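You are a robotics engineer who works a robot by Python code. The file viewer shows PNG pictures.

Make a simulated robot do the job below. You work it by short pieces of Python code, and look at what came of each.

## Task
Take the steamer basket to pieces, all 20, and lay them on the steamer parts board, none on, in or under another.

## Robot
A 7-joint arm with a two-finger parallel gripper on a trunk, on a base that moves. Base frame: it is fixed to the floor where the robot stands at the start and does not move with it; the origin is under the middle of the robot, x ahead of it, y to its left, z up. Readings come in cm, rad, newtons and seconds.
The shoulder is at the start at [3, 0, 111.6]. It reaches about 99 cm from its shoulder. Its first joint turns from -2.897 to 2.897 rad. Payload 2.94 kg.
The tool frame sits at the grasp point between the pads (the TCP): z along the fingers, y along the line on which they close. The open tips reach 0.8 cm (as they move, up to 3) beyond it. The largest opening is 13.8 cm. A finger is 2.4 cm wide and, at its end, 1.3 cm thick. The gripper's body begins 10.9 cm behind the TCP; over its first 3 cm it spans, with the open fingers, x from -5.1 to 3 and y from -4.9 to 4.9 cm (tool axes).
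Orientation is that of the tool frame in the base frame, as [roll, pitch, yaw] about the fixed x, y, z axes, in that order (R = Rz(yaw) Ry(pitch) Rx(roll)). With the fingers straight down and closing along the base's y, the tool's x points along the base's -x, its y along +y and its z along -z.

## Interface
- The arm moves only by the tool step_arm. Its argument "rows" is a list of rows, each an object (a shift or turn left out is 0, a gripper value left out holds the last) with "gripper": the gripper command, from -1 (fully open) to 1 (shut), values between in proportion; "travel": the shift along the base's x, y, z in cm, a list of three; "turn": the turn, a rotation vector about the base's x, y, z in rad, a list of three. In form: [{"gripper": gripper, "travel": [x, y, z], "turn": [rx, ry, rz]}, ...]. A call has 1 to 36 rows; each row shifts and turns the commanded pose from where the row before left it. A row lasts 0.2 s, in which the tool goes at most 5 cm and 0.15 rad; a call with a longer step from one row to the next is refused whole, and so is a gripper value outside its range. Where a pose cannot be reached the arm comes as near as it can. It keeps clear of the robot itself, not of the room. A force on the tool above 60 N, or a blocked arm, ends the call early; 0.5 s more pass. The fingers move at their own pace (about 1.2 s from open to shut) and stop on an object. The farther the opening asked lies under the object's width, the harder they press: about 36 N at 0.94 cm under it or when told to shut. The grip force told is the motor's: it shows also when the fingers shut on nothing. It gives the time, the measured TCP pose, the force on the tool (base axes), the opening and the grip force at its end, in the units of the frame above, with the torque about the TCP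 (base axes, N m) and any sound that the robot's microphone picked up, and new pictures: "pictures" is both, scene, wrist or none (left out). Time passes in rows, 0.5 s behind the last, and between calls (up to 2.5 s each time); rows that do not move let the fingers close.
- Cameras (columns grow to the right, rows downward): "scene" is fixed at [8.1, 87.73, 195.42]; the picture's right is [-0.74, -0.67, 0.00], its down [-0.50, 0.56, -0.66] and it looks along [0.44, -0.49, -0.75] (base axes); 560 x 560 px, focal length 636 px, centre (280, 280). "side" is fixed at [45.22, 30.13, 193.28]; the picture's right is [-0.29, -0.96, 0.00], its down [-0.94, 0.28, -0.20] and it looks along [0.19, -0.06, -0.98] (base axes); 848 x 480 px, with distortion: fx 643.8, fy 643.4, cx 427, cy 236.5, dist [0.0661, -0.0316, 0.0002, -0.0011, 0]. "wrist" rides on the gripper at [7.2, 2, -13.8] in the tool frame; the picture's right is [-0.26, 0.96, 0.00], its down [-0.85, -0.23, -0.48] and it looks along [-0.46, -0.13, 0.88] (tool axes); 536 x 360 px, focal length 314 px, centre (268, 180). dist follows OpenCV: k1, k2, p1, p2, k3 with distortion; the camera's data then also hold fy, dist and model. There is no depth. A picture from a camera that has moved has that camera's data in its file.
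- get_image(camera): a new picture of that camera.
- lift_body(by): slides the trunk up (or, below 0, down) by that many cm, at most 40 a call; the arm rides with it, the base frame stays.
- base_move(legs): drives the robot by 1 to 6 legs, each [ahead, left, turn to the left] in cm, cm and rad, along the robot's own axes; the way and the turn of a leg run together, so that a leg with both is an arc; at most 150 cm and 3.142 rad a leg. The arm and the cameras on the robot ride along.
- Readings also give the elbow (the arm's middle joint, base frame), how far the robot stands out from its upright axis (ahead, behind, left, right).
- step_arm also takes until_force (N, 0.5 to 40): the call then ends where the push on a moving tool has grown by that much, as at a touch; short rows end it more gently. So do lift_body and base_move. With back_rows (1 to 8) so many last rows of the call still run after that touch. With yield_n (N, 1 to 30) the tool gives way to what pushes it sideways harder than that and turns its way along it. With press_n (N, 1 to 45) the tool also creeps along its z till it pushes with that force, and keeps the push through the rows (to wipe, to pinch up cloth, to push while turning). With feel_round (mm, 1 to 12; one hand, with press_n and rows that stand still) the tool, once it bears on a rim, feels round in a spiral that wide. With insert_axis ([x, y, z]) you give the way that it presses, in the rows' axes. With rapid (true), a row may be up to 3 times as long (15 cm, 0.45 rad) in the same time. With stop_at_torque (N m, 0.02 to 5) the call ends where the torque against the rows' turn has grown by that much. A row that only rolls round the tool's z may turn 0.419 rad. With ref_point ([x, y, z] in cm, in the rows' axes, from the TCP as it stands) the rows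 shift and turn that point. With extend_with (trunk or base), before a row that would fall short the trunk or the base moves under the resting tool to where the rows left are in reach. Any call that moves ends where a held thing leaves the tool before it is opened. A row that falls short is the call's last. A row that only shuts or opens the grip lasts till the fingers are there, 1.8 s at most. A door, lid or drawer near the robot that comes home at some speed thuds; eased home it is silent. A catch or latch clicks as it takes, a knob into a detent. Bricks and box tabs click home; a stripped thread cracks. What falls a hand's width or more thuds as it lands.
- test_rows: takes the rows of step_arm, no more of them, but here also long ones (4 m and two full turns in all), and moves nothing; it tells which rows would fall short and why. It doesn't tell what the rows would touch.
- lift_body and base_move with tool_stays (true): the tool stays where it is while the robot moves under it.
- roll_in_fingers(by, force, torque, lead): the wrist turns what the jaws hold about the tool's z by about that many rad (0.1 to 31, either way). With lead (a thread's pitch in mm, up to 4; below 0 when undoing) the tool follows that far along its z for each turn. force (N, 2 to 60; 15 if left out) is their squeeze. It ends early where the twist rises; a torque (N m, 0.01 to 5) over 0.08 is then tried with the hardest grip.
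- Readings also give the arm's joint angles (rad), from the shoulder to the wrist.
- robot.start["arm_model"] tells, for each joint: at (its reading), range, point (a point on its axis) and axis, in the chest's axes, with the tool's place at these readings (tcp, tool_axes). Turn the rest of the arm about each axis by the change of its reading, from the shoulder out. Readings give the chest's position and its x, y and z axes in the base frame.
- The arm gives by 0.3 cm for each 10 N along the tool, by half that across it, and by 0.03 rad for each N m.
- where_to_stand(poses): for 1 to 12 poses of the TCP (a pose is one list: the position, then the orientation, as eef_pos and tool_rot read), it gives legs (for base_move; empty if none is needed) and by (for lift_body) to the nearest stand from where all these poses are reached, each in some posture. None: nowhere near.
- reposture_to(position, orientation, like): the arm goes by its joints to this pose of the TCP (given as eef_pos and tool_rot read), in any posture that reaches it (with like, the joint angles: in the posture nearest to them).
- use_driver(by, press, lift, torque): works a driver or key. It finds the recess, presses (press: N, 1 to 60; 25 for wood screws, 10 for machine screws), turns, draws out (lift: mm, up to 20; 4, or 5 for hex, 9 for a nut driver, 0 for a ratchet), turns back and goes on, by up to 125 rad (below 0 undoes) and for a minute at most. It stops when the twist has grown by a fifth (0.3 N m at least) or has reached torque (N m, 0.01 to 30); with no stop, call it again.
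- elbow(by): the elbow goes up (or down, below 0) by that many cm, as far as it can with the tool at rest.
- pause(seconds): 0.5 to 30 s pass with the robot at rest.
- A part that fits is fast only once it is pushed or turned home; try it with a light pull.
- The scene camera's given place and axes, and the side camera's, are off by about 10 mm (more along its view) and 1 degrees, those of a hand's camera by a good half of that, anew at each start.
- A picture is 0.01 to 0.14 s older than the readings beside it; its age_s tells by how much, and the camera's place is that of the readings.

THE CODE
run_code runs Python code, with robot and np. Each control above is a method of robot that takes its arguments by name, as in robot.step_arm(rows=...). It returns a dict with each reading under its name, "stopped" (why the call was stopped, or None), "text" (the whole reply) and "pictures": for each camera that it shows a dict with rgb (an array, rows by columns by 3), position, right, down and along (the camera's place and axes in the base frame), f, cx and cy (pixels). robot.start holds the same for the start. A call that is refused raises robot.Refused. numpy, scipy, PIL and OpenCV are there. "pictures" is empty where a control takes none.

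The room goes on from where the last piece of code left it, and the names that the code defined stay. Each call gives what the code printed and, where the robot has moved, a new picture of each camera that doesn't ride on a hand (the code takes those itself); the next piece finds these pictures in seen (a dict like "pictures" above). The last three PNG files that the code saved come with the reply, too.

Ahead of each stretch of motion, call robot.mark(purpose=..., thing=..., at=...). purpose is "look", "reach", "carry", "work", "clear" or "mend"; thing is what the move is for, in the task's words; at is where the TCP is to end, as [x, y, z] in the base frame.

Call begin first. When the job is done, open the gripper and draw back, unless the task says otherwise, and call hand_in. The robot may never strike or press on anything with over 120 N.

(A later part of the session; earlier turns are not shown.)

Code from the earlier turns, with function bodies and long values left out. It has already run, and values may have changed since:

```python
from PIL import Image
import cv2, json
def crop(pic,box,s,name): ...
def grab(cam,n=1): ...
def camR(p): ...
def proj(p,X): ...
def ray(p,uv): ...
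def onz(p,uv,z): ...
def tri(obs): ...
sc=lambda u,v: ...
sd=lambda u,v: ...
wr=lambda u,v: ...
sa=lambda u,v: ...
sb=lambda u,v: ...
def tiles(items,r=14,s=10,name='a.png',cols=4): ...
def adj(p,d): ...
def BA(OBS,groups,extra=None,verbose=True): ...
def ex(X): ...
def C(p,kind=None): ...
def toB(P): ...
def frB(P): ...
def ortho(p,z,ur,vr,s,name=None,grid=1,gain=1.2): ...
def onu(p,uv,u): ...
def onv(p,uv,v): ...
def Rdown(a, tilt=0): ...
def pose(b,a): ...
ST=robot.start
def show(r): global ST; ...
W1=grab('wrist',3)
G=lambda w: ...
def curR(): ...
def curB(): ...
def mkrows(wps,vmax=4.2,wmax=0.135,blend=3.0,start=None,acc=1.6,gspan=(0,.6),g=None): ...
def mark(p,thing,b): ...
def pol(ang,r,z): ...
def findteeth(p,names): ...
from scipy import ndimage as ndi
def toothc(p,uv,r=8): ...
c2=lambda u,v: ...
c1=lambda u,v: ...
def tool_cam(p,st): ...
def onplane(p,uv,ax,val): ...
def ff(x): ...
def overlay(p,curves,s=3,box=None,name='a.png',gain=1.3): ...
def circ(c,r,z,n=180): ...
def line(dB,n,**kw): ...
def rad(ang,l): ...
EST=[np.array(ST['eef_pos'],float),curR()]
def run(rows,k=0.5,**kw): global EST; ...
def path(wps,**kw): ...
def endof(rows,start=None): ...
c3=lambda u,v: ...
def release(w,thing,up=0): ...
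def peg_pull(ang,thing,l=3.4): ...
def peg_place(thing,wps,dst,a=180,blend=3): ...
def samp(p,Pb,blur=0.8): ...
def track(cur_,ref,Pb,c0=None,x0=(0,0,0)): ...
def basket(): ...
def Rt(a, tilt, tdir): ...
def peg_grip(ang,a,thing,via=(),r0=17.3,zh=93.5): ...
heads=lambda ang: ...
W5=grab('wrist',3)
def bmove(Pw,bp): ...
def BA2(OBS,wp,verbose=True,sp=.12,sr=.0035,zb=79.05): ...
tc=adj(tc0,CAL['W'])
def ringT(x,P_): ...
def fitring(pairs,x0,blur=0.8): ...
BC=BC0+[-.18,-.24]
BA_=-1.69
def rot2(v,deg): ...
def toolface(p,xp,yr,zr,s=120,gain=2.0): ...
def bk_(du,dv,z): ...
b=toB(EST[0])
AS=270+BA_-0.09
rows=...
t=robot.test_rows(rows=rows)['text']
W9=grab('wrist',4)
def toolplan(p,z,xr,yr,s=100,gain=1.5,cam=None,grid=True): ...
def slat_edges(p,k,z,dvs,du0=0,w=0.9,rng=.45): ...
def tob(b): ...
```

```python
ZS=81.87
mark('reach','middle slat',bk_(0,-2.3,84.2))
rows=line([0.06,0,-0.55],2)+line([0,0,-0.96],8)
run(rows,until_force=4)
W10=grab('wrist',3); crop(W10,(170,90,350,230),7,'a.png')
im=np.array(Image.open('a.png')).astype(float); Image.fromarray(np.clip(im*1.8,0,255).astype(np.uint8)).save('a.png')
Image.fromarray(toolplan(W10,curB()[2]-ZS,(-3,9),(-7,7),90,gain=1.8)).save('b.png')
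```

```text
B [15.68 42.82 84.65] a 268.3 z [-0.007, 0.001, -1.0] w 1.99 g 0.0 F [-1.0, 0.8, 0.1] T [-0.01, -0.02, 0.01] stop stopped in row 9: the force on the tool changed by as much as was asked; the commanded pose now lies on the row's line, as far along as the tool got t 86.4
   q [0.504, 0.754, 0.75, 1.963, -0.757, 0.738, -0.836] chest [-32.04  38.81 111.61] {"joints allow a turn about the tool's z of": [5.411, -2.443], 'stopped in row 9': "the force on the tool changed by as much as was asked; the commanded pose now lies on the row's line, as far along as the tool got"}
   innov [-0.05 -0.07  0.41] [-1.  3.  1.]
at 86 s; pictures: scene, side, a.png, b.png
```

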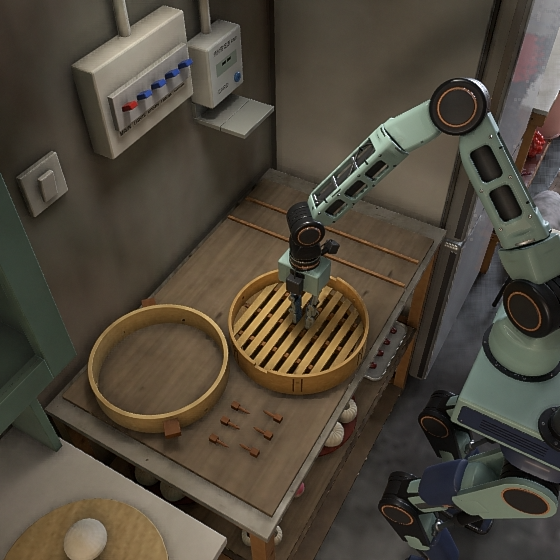

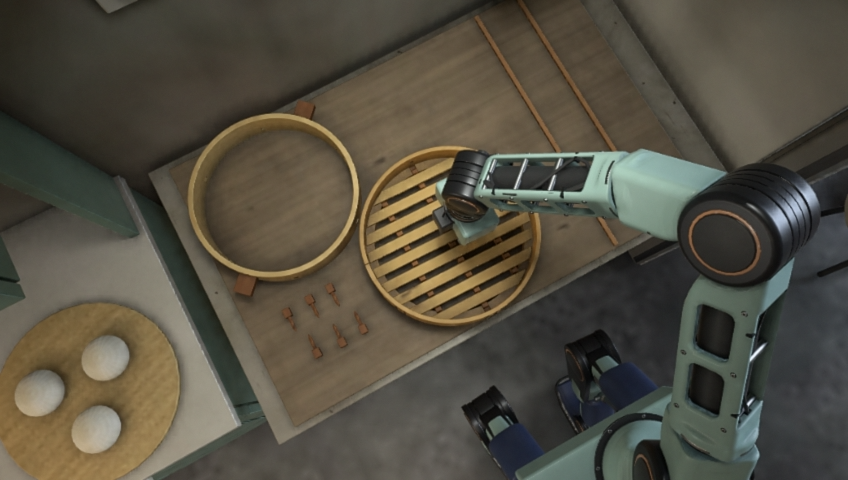

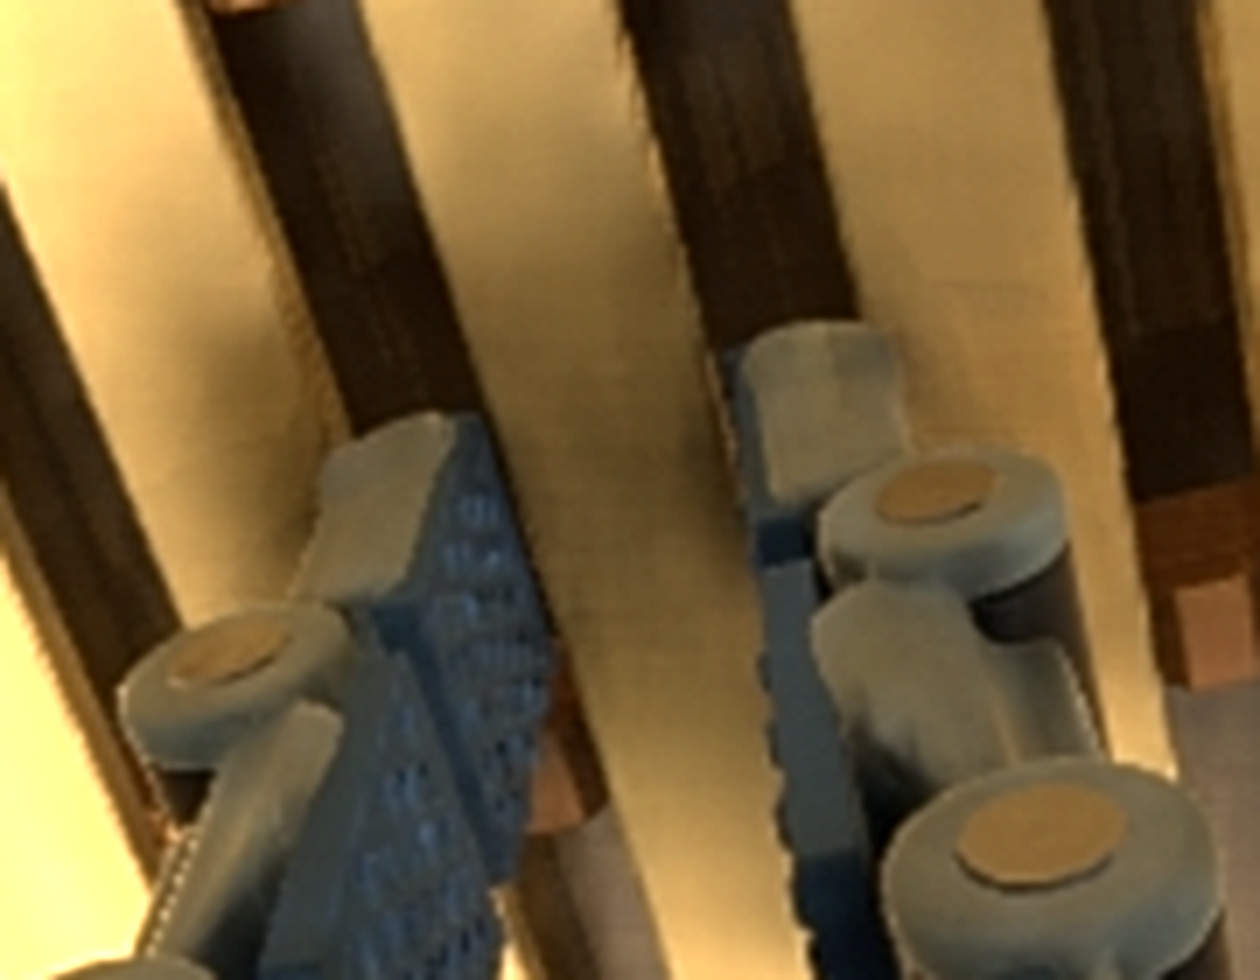

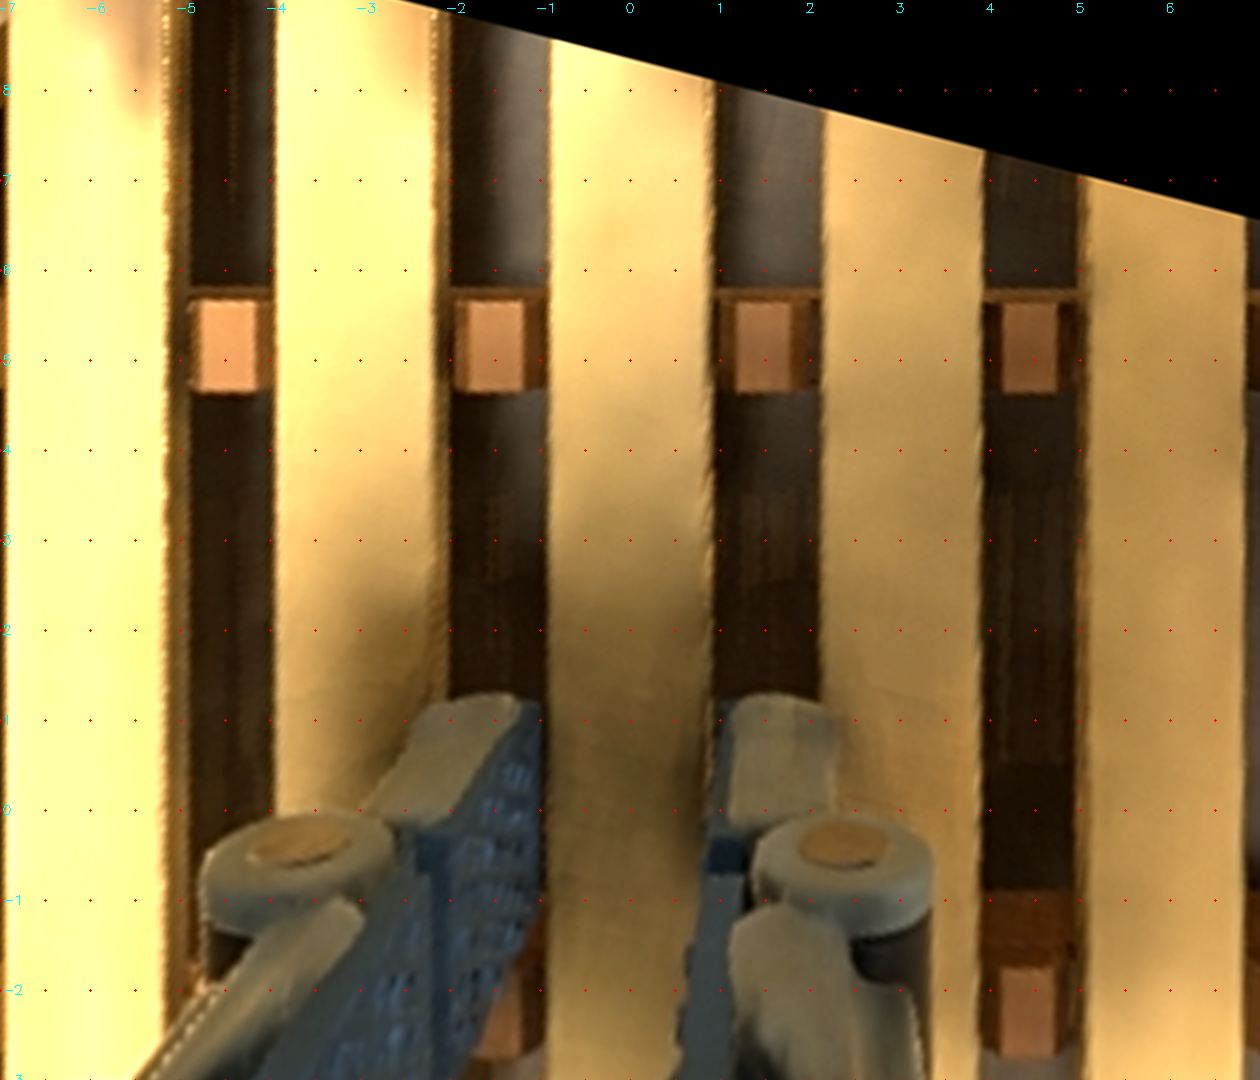

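```python
run([{'travel':[0,0,-0.12]},{'gripper':G(1.2)},{},{}],k=0)
W10=grab('wrist',3)
Image.fromarray(toolplan(W10,2.75,(-3,9),(-7,7),90,gain=1.8)).save('b.png')
```

```text
B [15.82 42.98 84.85] a 268.3 z [-0.004, 0.004, -1.0] w 1.74 g 15.4 F [-0.4, 0.3, 5.3] T [0.0, -0.03, 0.0] stop None t 87.5
   q [0.504, 0.752, 0.75, 1.963, -0.757, 0.738, -0.836] chest [-32.07  38.8  111.62] {'mean force': [0.07, -0.16, 4.81], "joints allow a turn about the tool's z of": [5.411, -2.443]}
   innov [0.14 0.15 0.32] [ 4. -2. -0.]
at 88 s; pictures: scene, side, b.png
```

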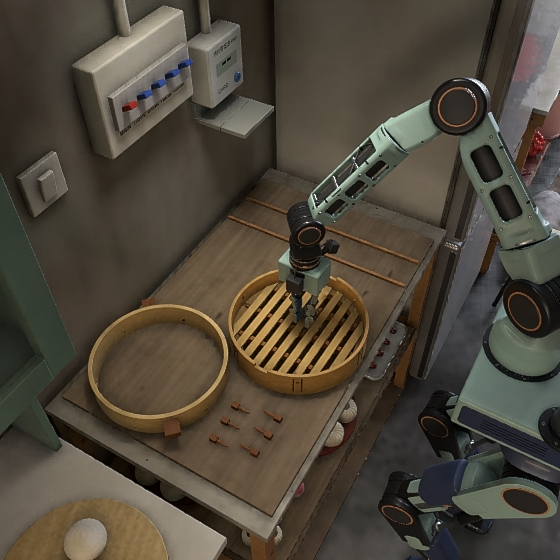

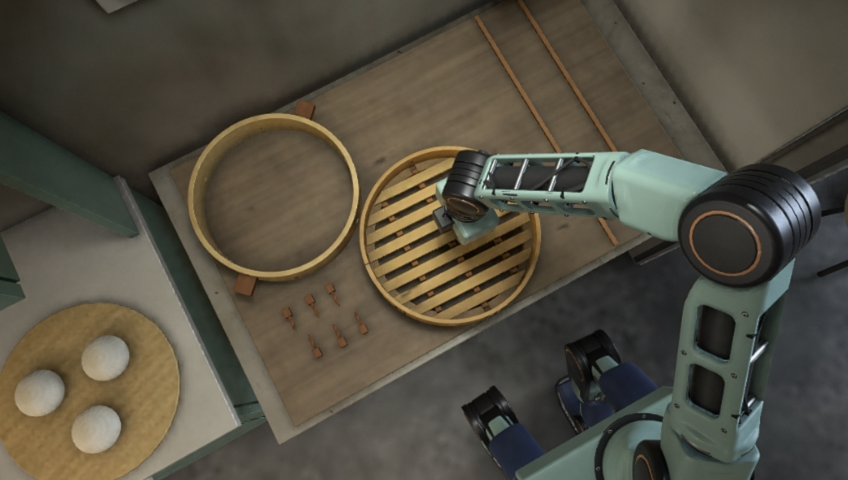

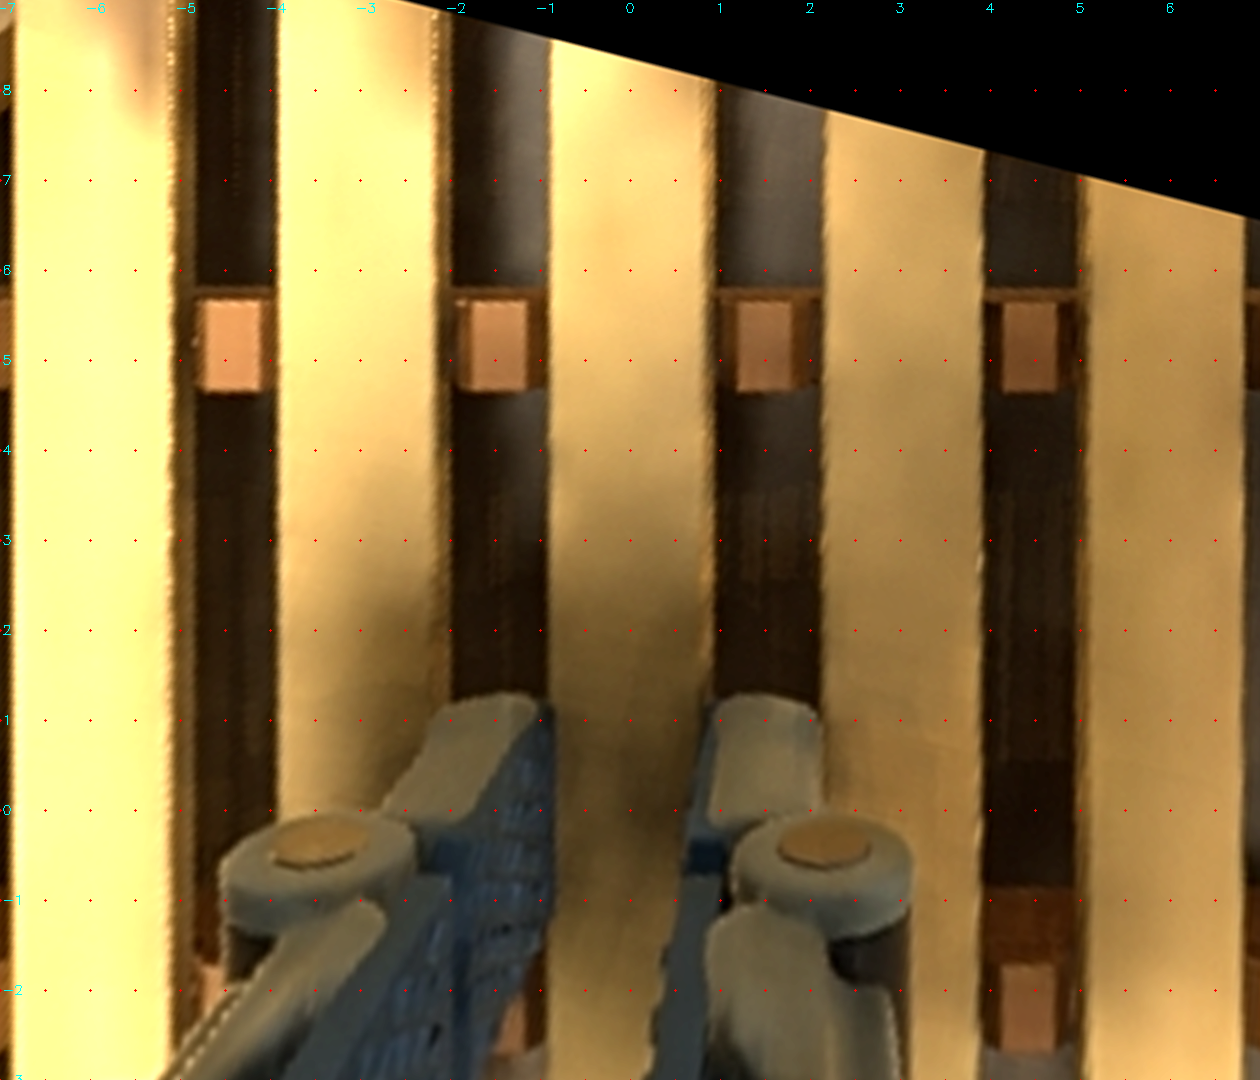

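```python
EST[0]=EST[0]*.5+.5*np.array(ST['eef_pos']); EST[0][2]=84.62
mark('carry','middle slat',(2.2,13,83.2))
rows=line([0,0,.6],3)+line([0,0,1.6],2)+line([0,0,3.9],3)
run(rows)
W11=grab('wrist',3); crop(W11,(0,0,536,360),2.5,'a.png')
S11=grab('scene',3); crop(S11,(210,225,390,415),5,'b.png')
Image.fromarray(toolplan(W11,2.75,(-3,9),(-7,7),70,gain=1.5)).save('c.png')
```

```text
B [15.82 42.97 85.05] a 268.4 z [-0.009, 0.002, -1.0] w 1.21 g 0.0 F [0.6, 0.9, -0.2] T [0.0, 0.0, -0.01] stop stopped in row 4: the held thing left the tool; the commanded pose is now the measured one t 88.7
   q [0.508, 0.749, 0.756, 1.962, -0.75, 0.744, -0.841] chest [-32.04  38.81 111.62] {"joints allow a turn about the tool's z of": [5.411, -2.443], 'stopped in row 4': 'the held thing left the tool; the commanded pose is now the measured one'}
   innov [ 0.07  0.07 -5.67] [2. 2. 1.]
at 89 s; pictures: scene, side, a.png, b.png, c.png
```

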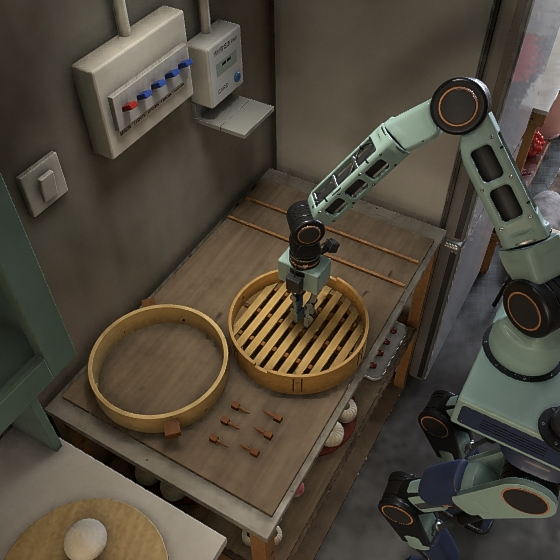

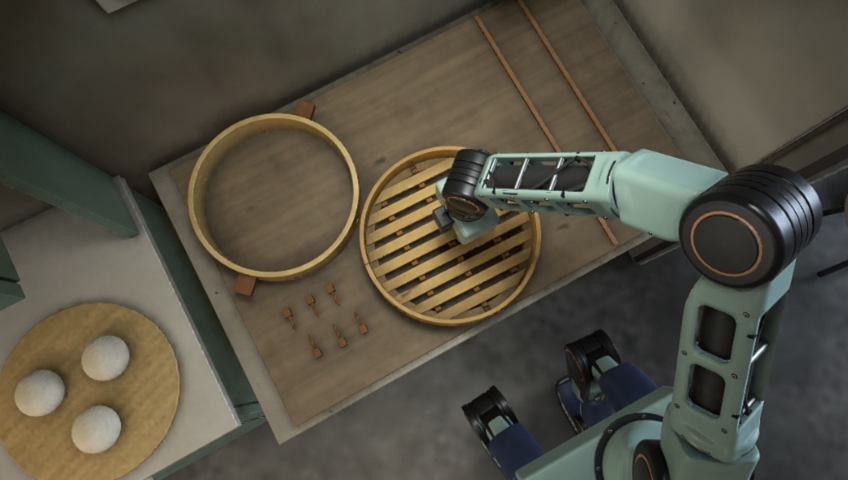

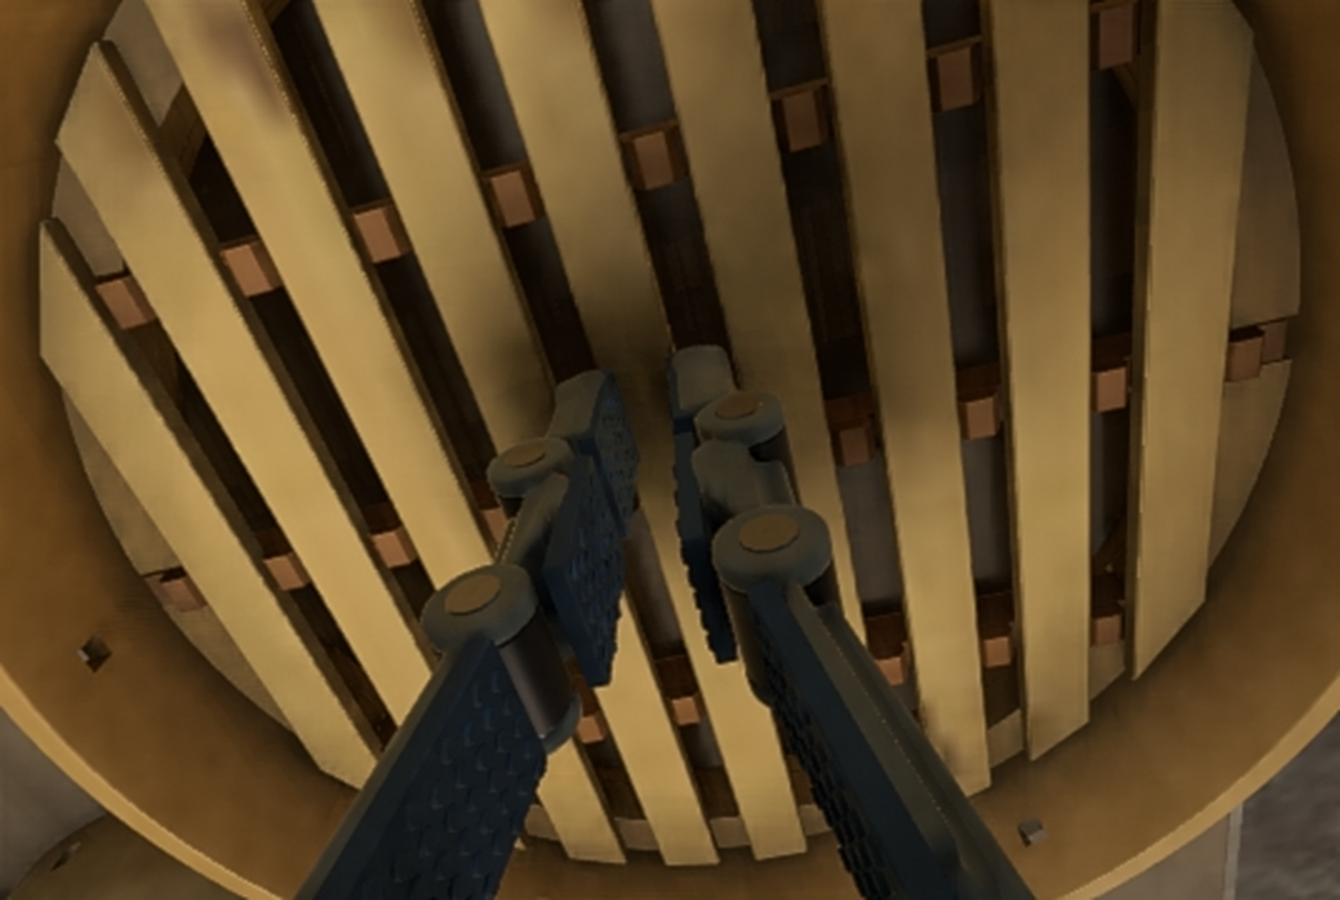

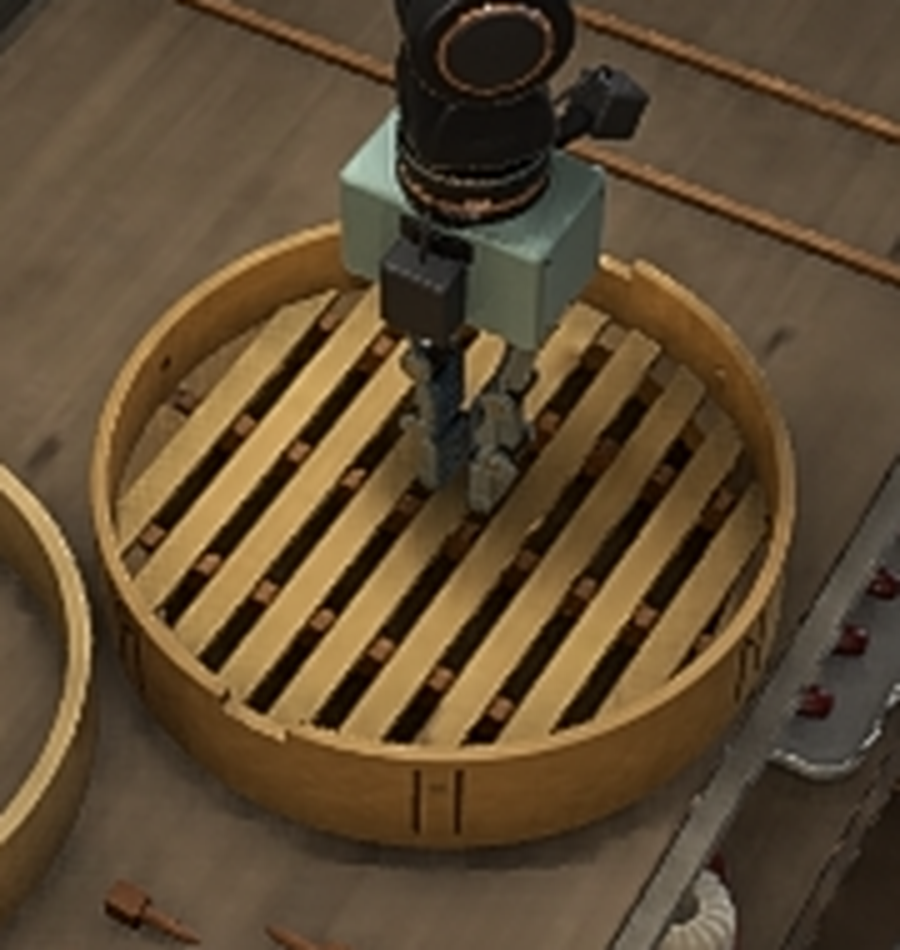

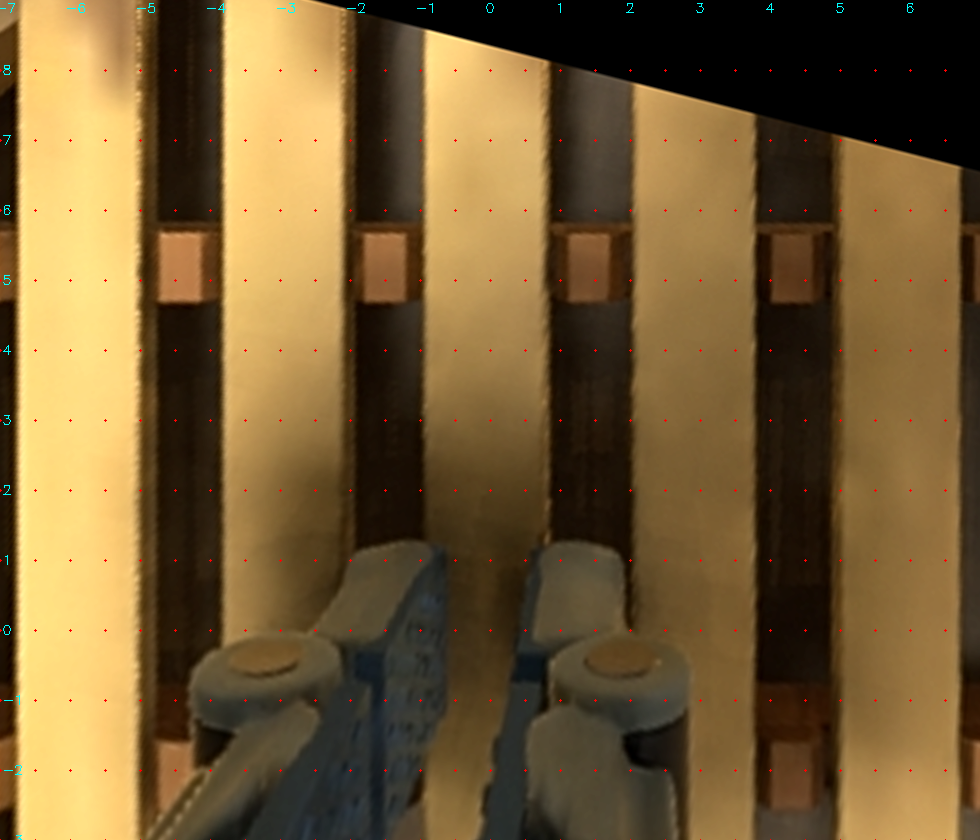

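```python
def tool_edges(p,z,xs,ys,cam=None):
    cam=cam or tc
    g=cv2.GaussianBlur(p['rgb'].astype(np.float32).mean(2),(0,0),.4)
    yy,xx=np.meshgrid(ys,xs); uv=proj(cam,np.stack([xx.ravel(),yy.ravel(),np.full(yy.size,z)],1))-.5
    return ndi.map_coordinates(g,[uv[:,1],uv[:,0]],order=3).reshape(yy.shape).mean(0)
import matplotlib; matplotlib.use('Agg')
```

```text
Traceback (most recent call last):
  File "code47", line 7, in <module>
    import matplotlib; matplotlib.use('Agg')
    ^^^^^^^^^^^^^^^^^
ModuleNotFoundError: No module named 'matplotlib'
at 89 s; pictures: none, as the robot has not moved
```

```python
def edges_tool(p,z,xs=(2.2,2.6,3.0,3.4,3.8,4.1),yr=(-11,11),cam=None):
    ys=np.arange(yr[0],yr[1],.01); pr=tool_edges(p,z,np.array(xs),ys,cam); g=np.gradient(ndi.gaussian_filter1d(pr,3))
    env=ndi.maximum_filter1d(np.abs(g),150)
    up=[ys[i] for i in range(1,len(g)-1) if g[i]>g[i-1] and g[i]>=g[i+1] and g[i]>.45*env[i]]
    dn=[ys[i] for i in range(1,len(g)-1) if g[i]<g[i-1] and g[i]<=g[i+1] and -g[i]>.45*env[i]]
    return np.array(up),np.array(dn)
for n,p,z in(('W9',W9,3.87),('W10',W10,2.75),('W11',W11,3.15)):
    up,dn=edges_tool(p,z); print(n,'\n up',up,'\n dn',dn)
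Image.fromarray(np.hstack([toolface(W10,1.2,(-3.5,3.5),(-1,4),s=100,gain=2.5),toolface(W11,1.2,(-3.5,3.5),(-1,4),s=100,gain=2.5)])).save('a.png')
Image.fromarray(toolplan(W11,3.2,(3.5,7.5),(-3,6),160,gain=2.0)).save('b.png')
```

```text
W9 
 up [-10.07  -7.03  -3.99  -0.97   2.03   4.94   5.06   7.82   8.03  10.71  10.95] 
 dn [-8.28 -5.26 -5.   -3.11 -2.24 -2.06  0.85  2.94  3.81  6.8   9.76]
W10 
 up [-9.85 -6.85 -3.91 -0.9   2.13  4.96  5.09  7.83  8.05 10.68 10.95] 
 dn [-8.07 -5.1  -2.17 -1.99  0.94  3.91  6.82  9.74]
W11 
 up [-10.01  -6.97  -3.97  -1.02   2.04   4.96   5.1    7.86   8.08  10.74  10.96] 
 dn [-8.21 -5.19 -2.21 -2.03  0.82  3.83  6.82  9.8 ]
at 89 s; pictures: a.png, b.png
```

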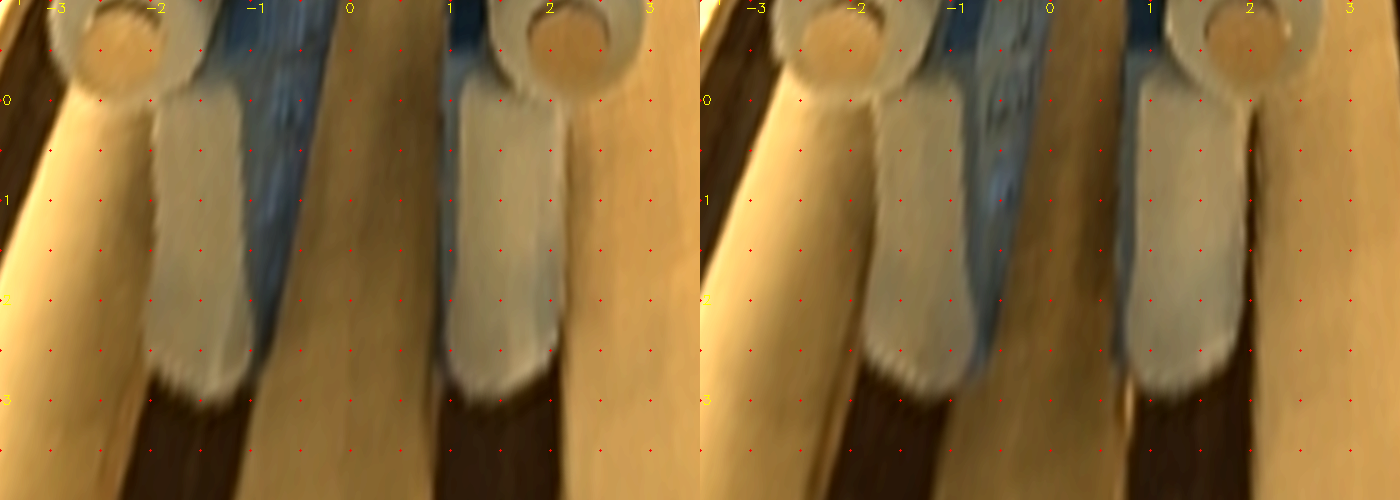

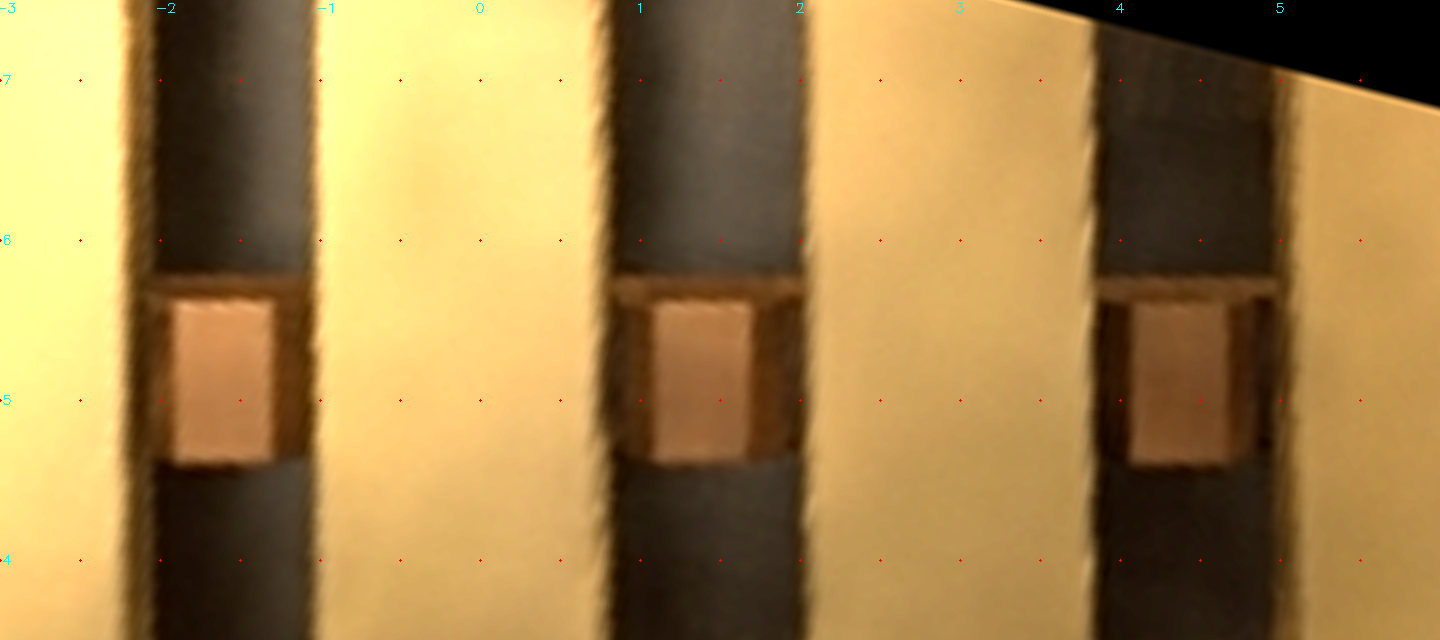

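```python
W11=grab('wrist',12)
Image.fromarray(np.vstack([toolface(W11,-1.85,(2.5,15.5),(2.2,5.6),s=110,gain=2.6),toolface(W11,-1.85,(-15,-2),(2.2,5.6),s=110,gain=2.6),toolface(W11,5.65,(-6.5,6.5),(2.2,5.6),s=110,gain=2.6)])).save('a.png')
crop(W11,(180,15,410,95),7,'b.png'); im=np.array(Image.open('b.png')).astype(float); Image.fromarray(np.clip(255*(im/160)**.7,0,255).astype(np.uint8)).save('b.png')
crop(W11,(320,110,536,200),7,'c.png'); im=np.array(Image.open('c.png')).astype(float); Image.fromarray(np.clip(255*(im/160)**.7,0,255).astype(np.uint8)).save('c.png')
```

```text
at 89 s; pictures: a.png, b.png, c.png
```

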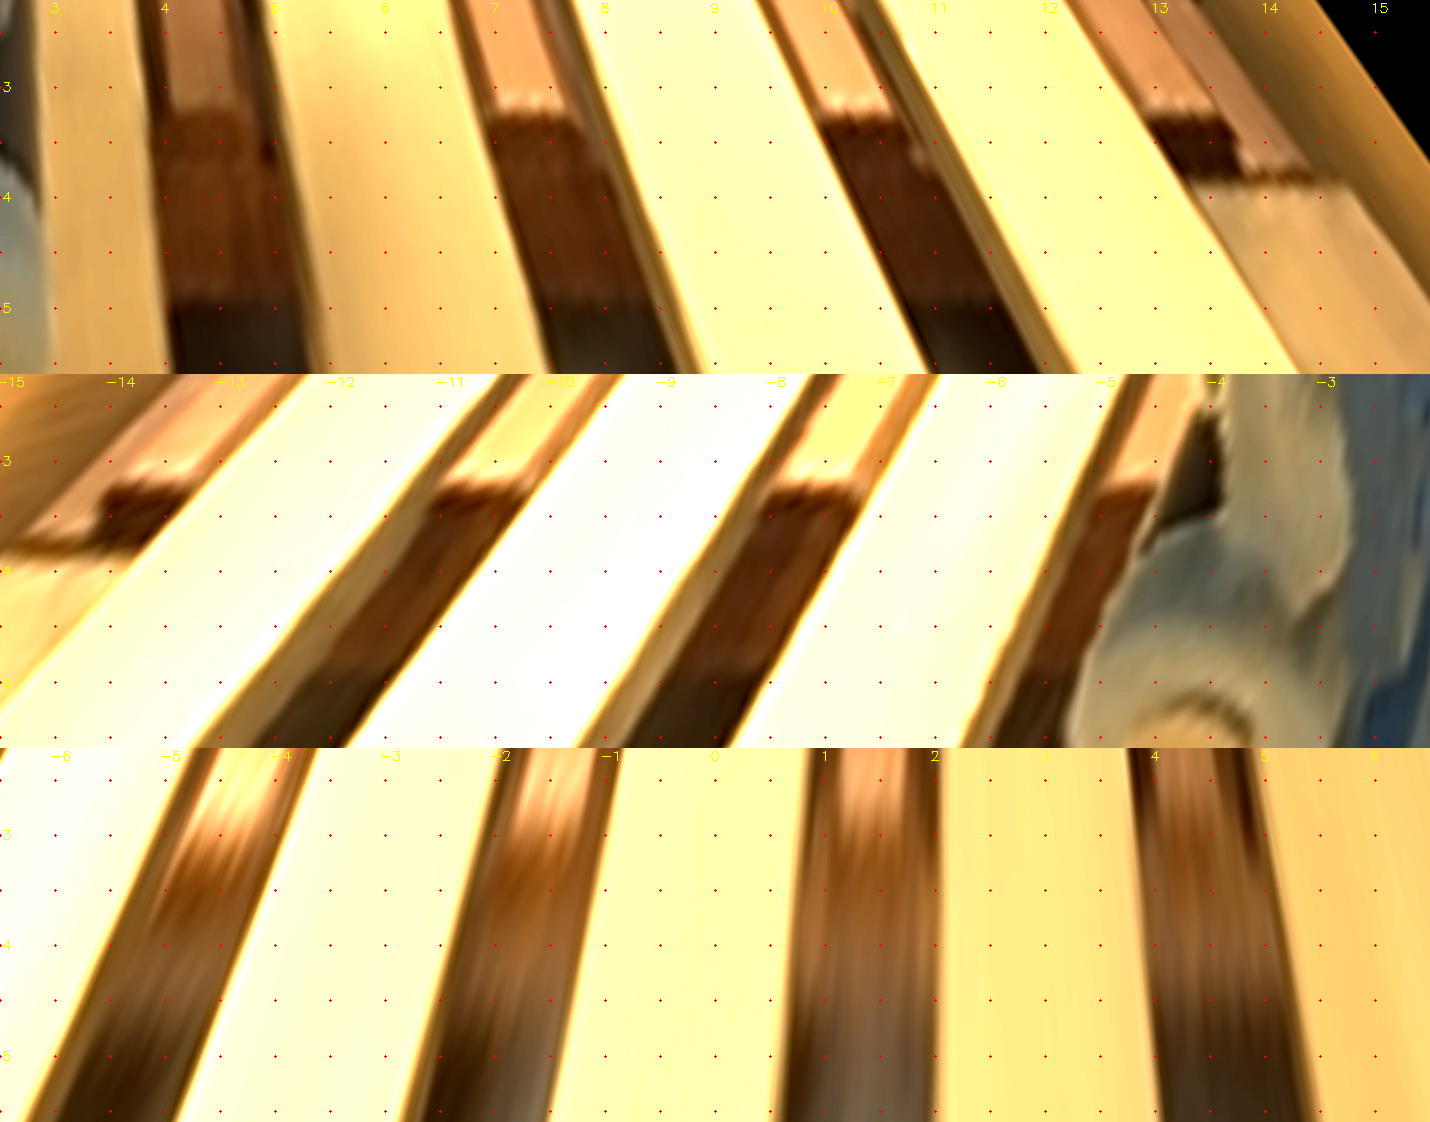

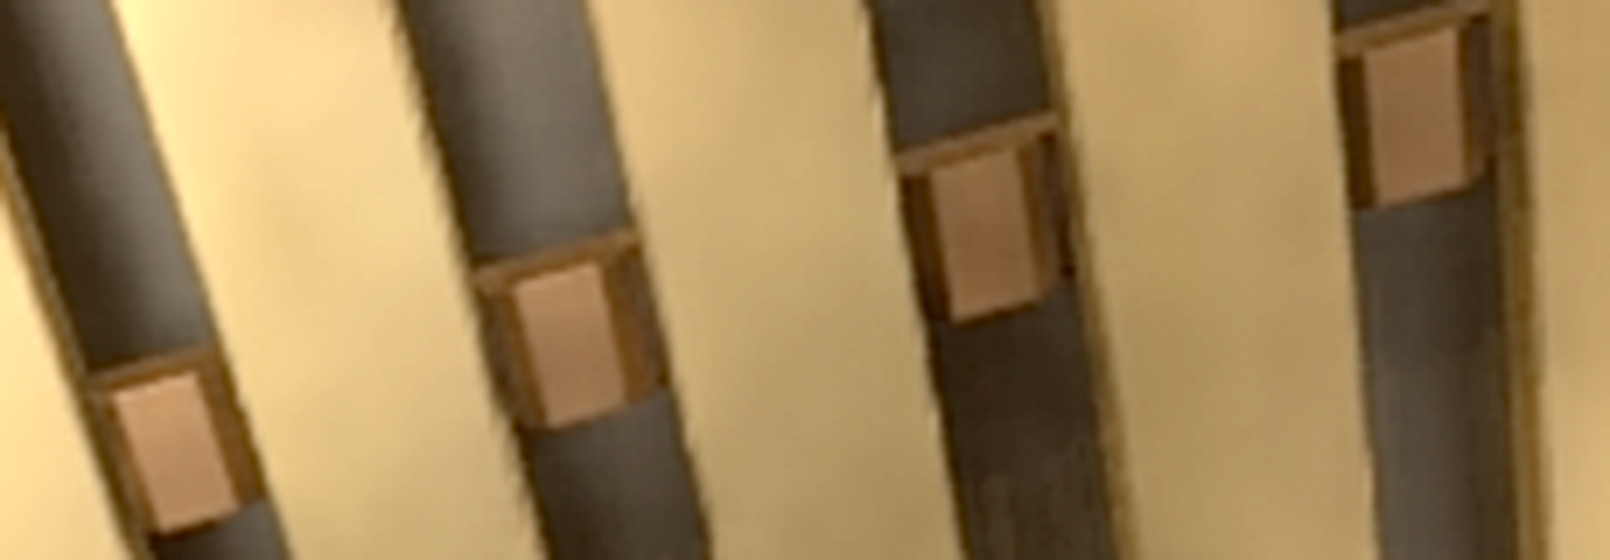

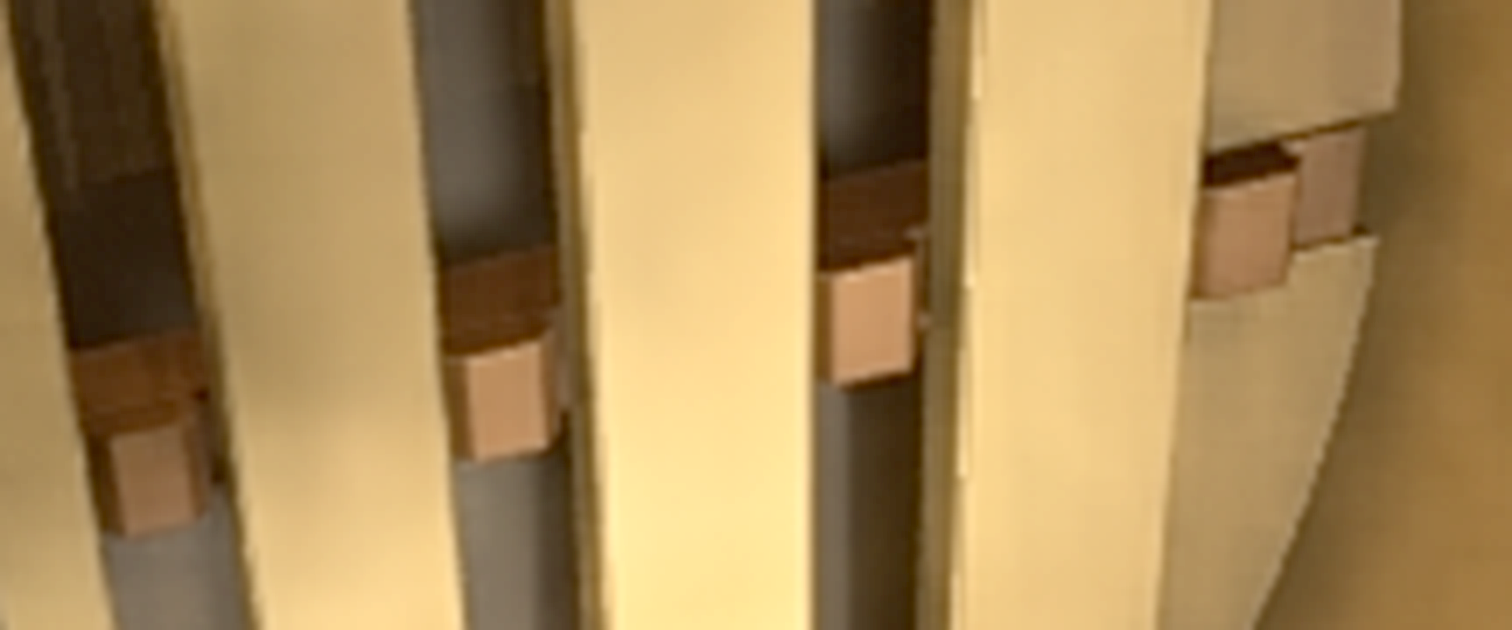

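```python
mark('mend','middle slat',bk_(0,-2.3,84.3))
rows=[{'gripper':G(2.0)}]+line([0.1,0,-0.08],1)+line([0,0,-0.24],4)
run(rows,until_force=3,k=0.3)
run([{'travel':[0,0,-0.04],'gripper':G(2.5)},{},{}],k=0.3)
W12=grab('wrist',4)
def slats_in_tool(p,z0=3.0,xs=(2.2,2.6,3.0,3.4,3.8,4.1)):
    up,dn=edges_tool(p,z0,xs); print(' up',up,'\n dn',dn)
slats_in_tool(W12)
Image.fromarray(toolplan(W12,3.0,(-3,7),(-5,5),120,gain=1.8)).save('b.png')
```

```text
B [15.94 42.99 84.66] a 268.4 z [-0.006, 0.003, -1.0] w 2.01 g 0.1 F [-0.5, -0.3, 0.9] T [0.0, 0.01, 0.04] stop None t 90.6
   q [0.503, 0.754, 0.749, 1.96, -0.756, 0.74, -0.84] chest [-32.05  38.81 111.62] {"joints allow a turn about the tool's z of": [5.411, -2.443]}
   innov [ 0.02  0.03 -0.07] [ 1. -3. -0.]
B [15.94 42.7  84.79] a 268.4 z [-0.006, 0.003, -1.0] w 2.5 g 0.1 F [-0.2, -0.6, 4.0] T [-0.01, -0.01, -0.02] stop None t 91.5
   q [0.503, 0.754, 0.749, 1.96, -0.756, 0.74, -0.84] chest [-32.06  38.81 111.62] {'mean force': [0.2, 0.03, 4.04], "joints allow a turn about the tool's z of": [5.411, -2.443]}
   innov [ 0.02 -0.28  0.12] [ 0. -2. -0.]
 up [-9.95 -6.9  -3.97 -0.92  2.23  5.06  5.21  8.19 10.87] 
 dn [-8.15 -5.13 -3.11 -2.2  -2.03 -0.05  0.9   4.03  6.94  9.94]
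at 92 s; pictures: scene, side, b.png
```

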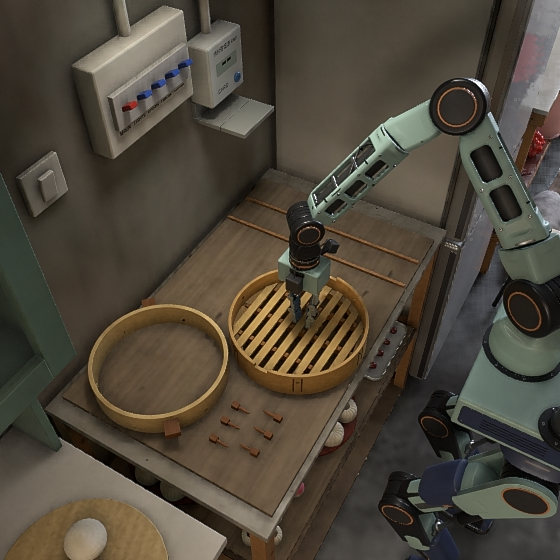

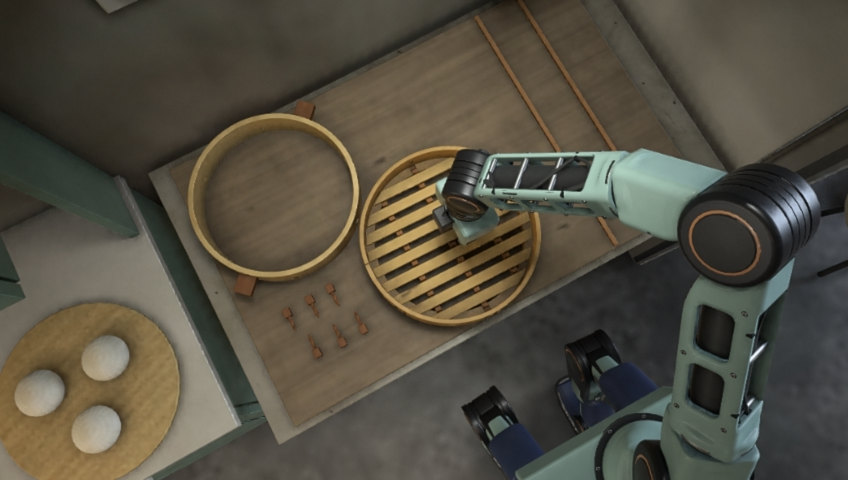

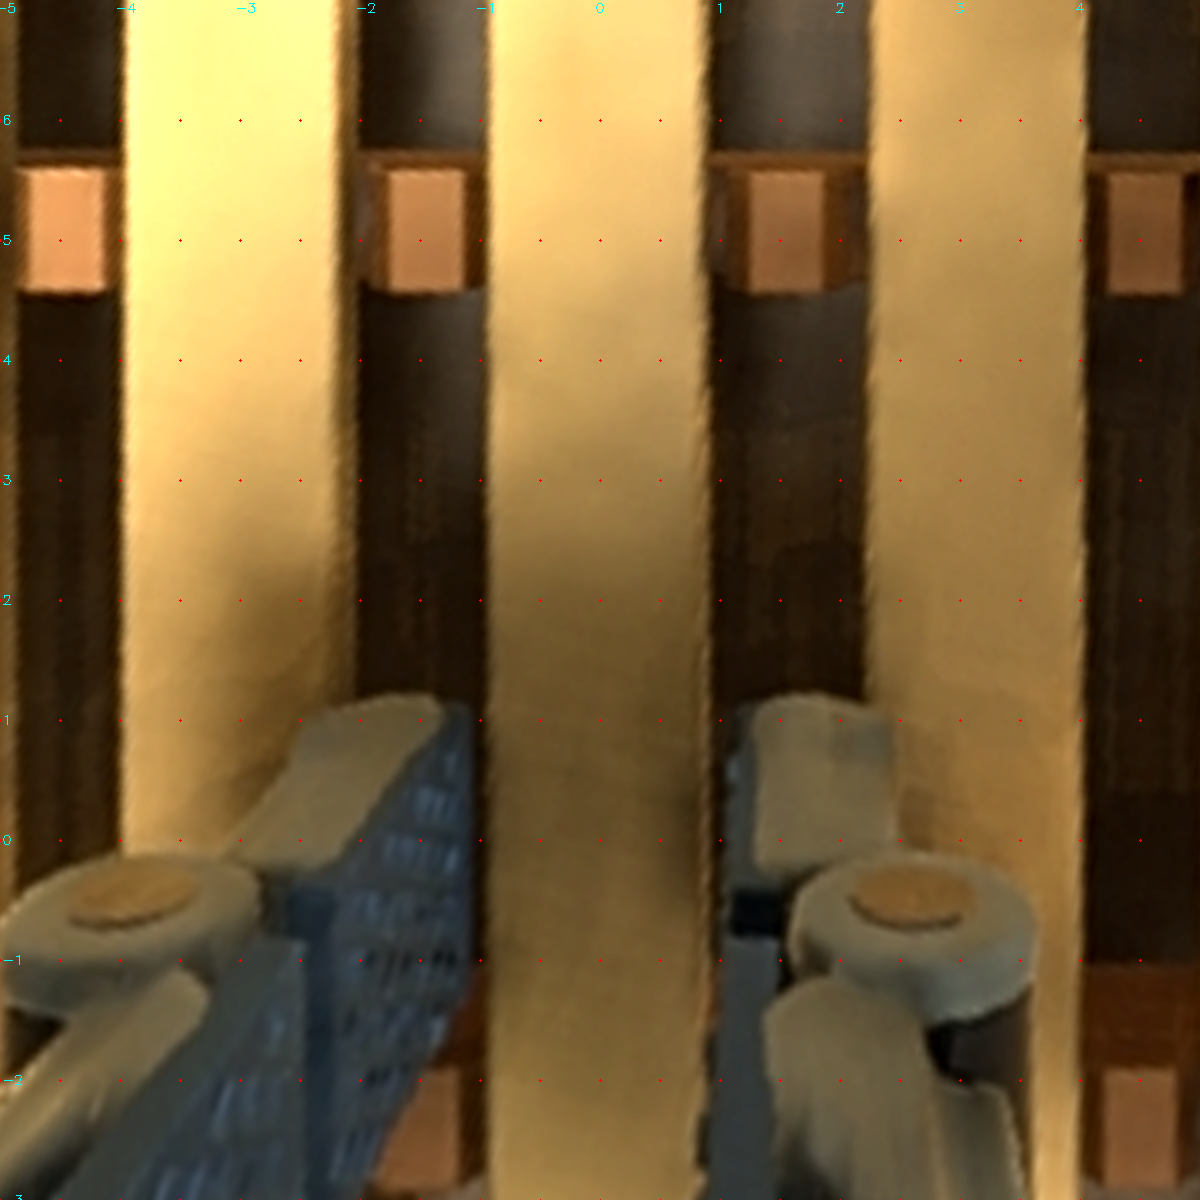

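```python
run([{'travel':[0,0,0.25]},{},{'gripper':G(1.84)}],k=0.2)
W12=grab('wrist',4); slats_in_tool(W12,3.1)
Image.fromarray(toolplan(W12,3.1,(-3,5),(-4,4),120,gain=1.8)).save('a.png')
run(line([0,0,-0.75],10),until_force=8,k=0.3)
W13=grab('wrist',4); slats_in_tool(W13,2.7)
Image.fromarray(toolplan(W13,2.7,(-3,5),(-4,4),120,gain=1.8)).save('b.png')
```

```text
B [15.94 42.92 84.85] a 268.4 z [-0.006, 0.003, -1.0] w 1.84 g 0.1 F [-0.5, -0.2, -0.2] T [0.0, -0.01, 0.02] stop None t 92.6
   q [0.503, 0.749, 0.752, 1.962, -0.752, 0.742, -0.84] chest [-32.04  38.81 111.62] {'mean force': [-0.13, 0.01, 0.56], "joints allow a turn about the tool's z of": [5.411, -2.443]}
   innov [ 0.01  0.03 -0.11] [ 0. -1. -0.]
 up [-10.    -6.96  -4.02  -0.99   2.15   4.99   5.14   7.9    8.12  10.79] 
 dn [-8.21 -5.17 -3.14 -2.26 -2.08  0.85  3.95  6.86  9.85]
B [15.95 42.95 84.16] a 268.4 z [-0.006, 0.003, -1.0] w 1.84 g 0.0 F [-0.8, 0.1, 0.8] T [-0.06, 0.02, 0.03] stop None t 94.9
   q [0.494, 0.763, 0.737, 1.962, -0.766, 0.726, -0.831] chest [-32.04  38.81 111.62] {"joints allow a turn about the tool's z of": [5.411, -2.443]}
   innov [ 0.02  0.05 -0.02] [ 0. -1. -0.]
 up [-10.25  -7.14  -4.16  -1.     2.17   5.08   5.25   8.06   8.28  10.96] 
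 dn [-8.41 -5.32 -3.28 -2.37 -2.16  0.89  4.01  7.   10.07]
at 95 s; pictures: scene, side, a.png, b.png
```

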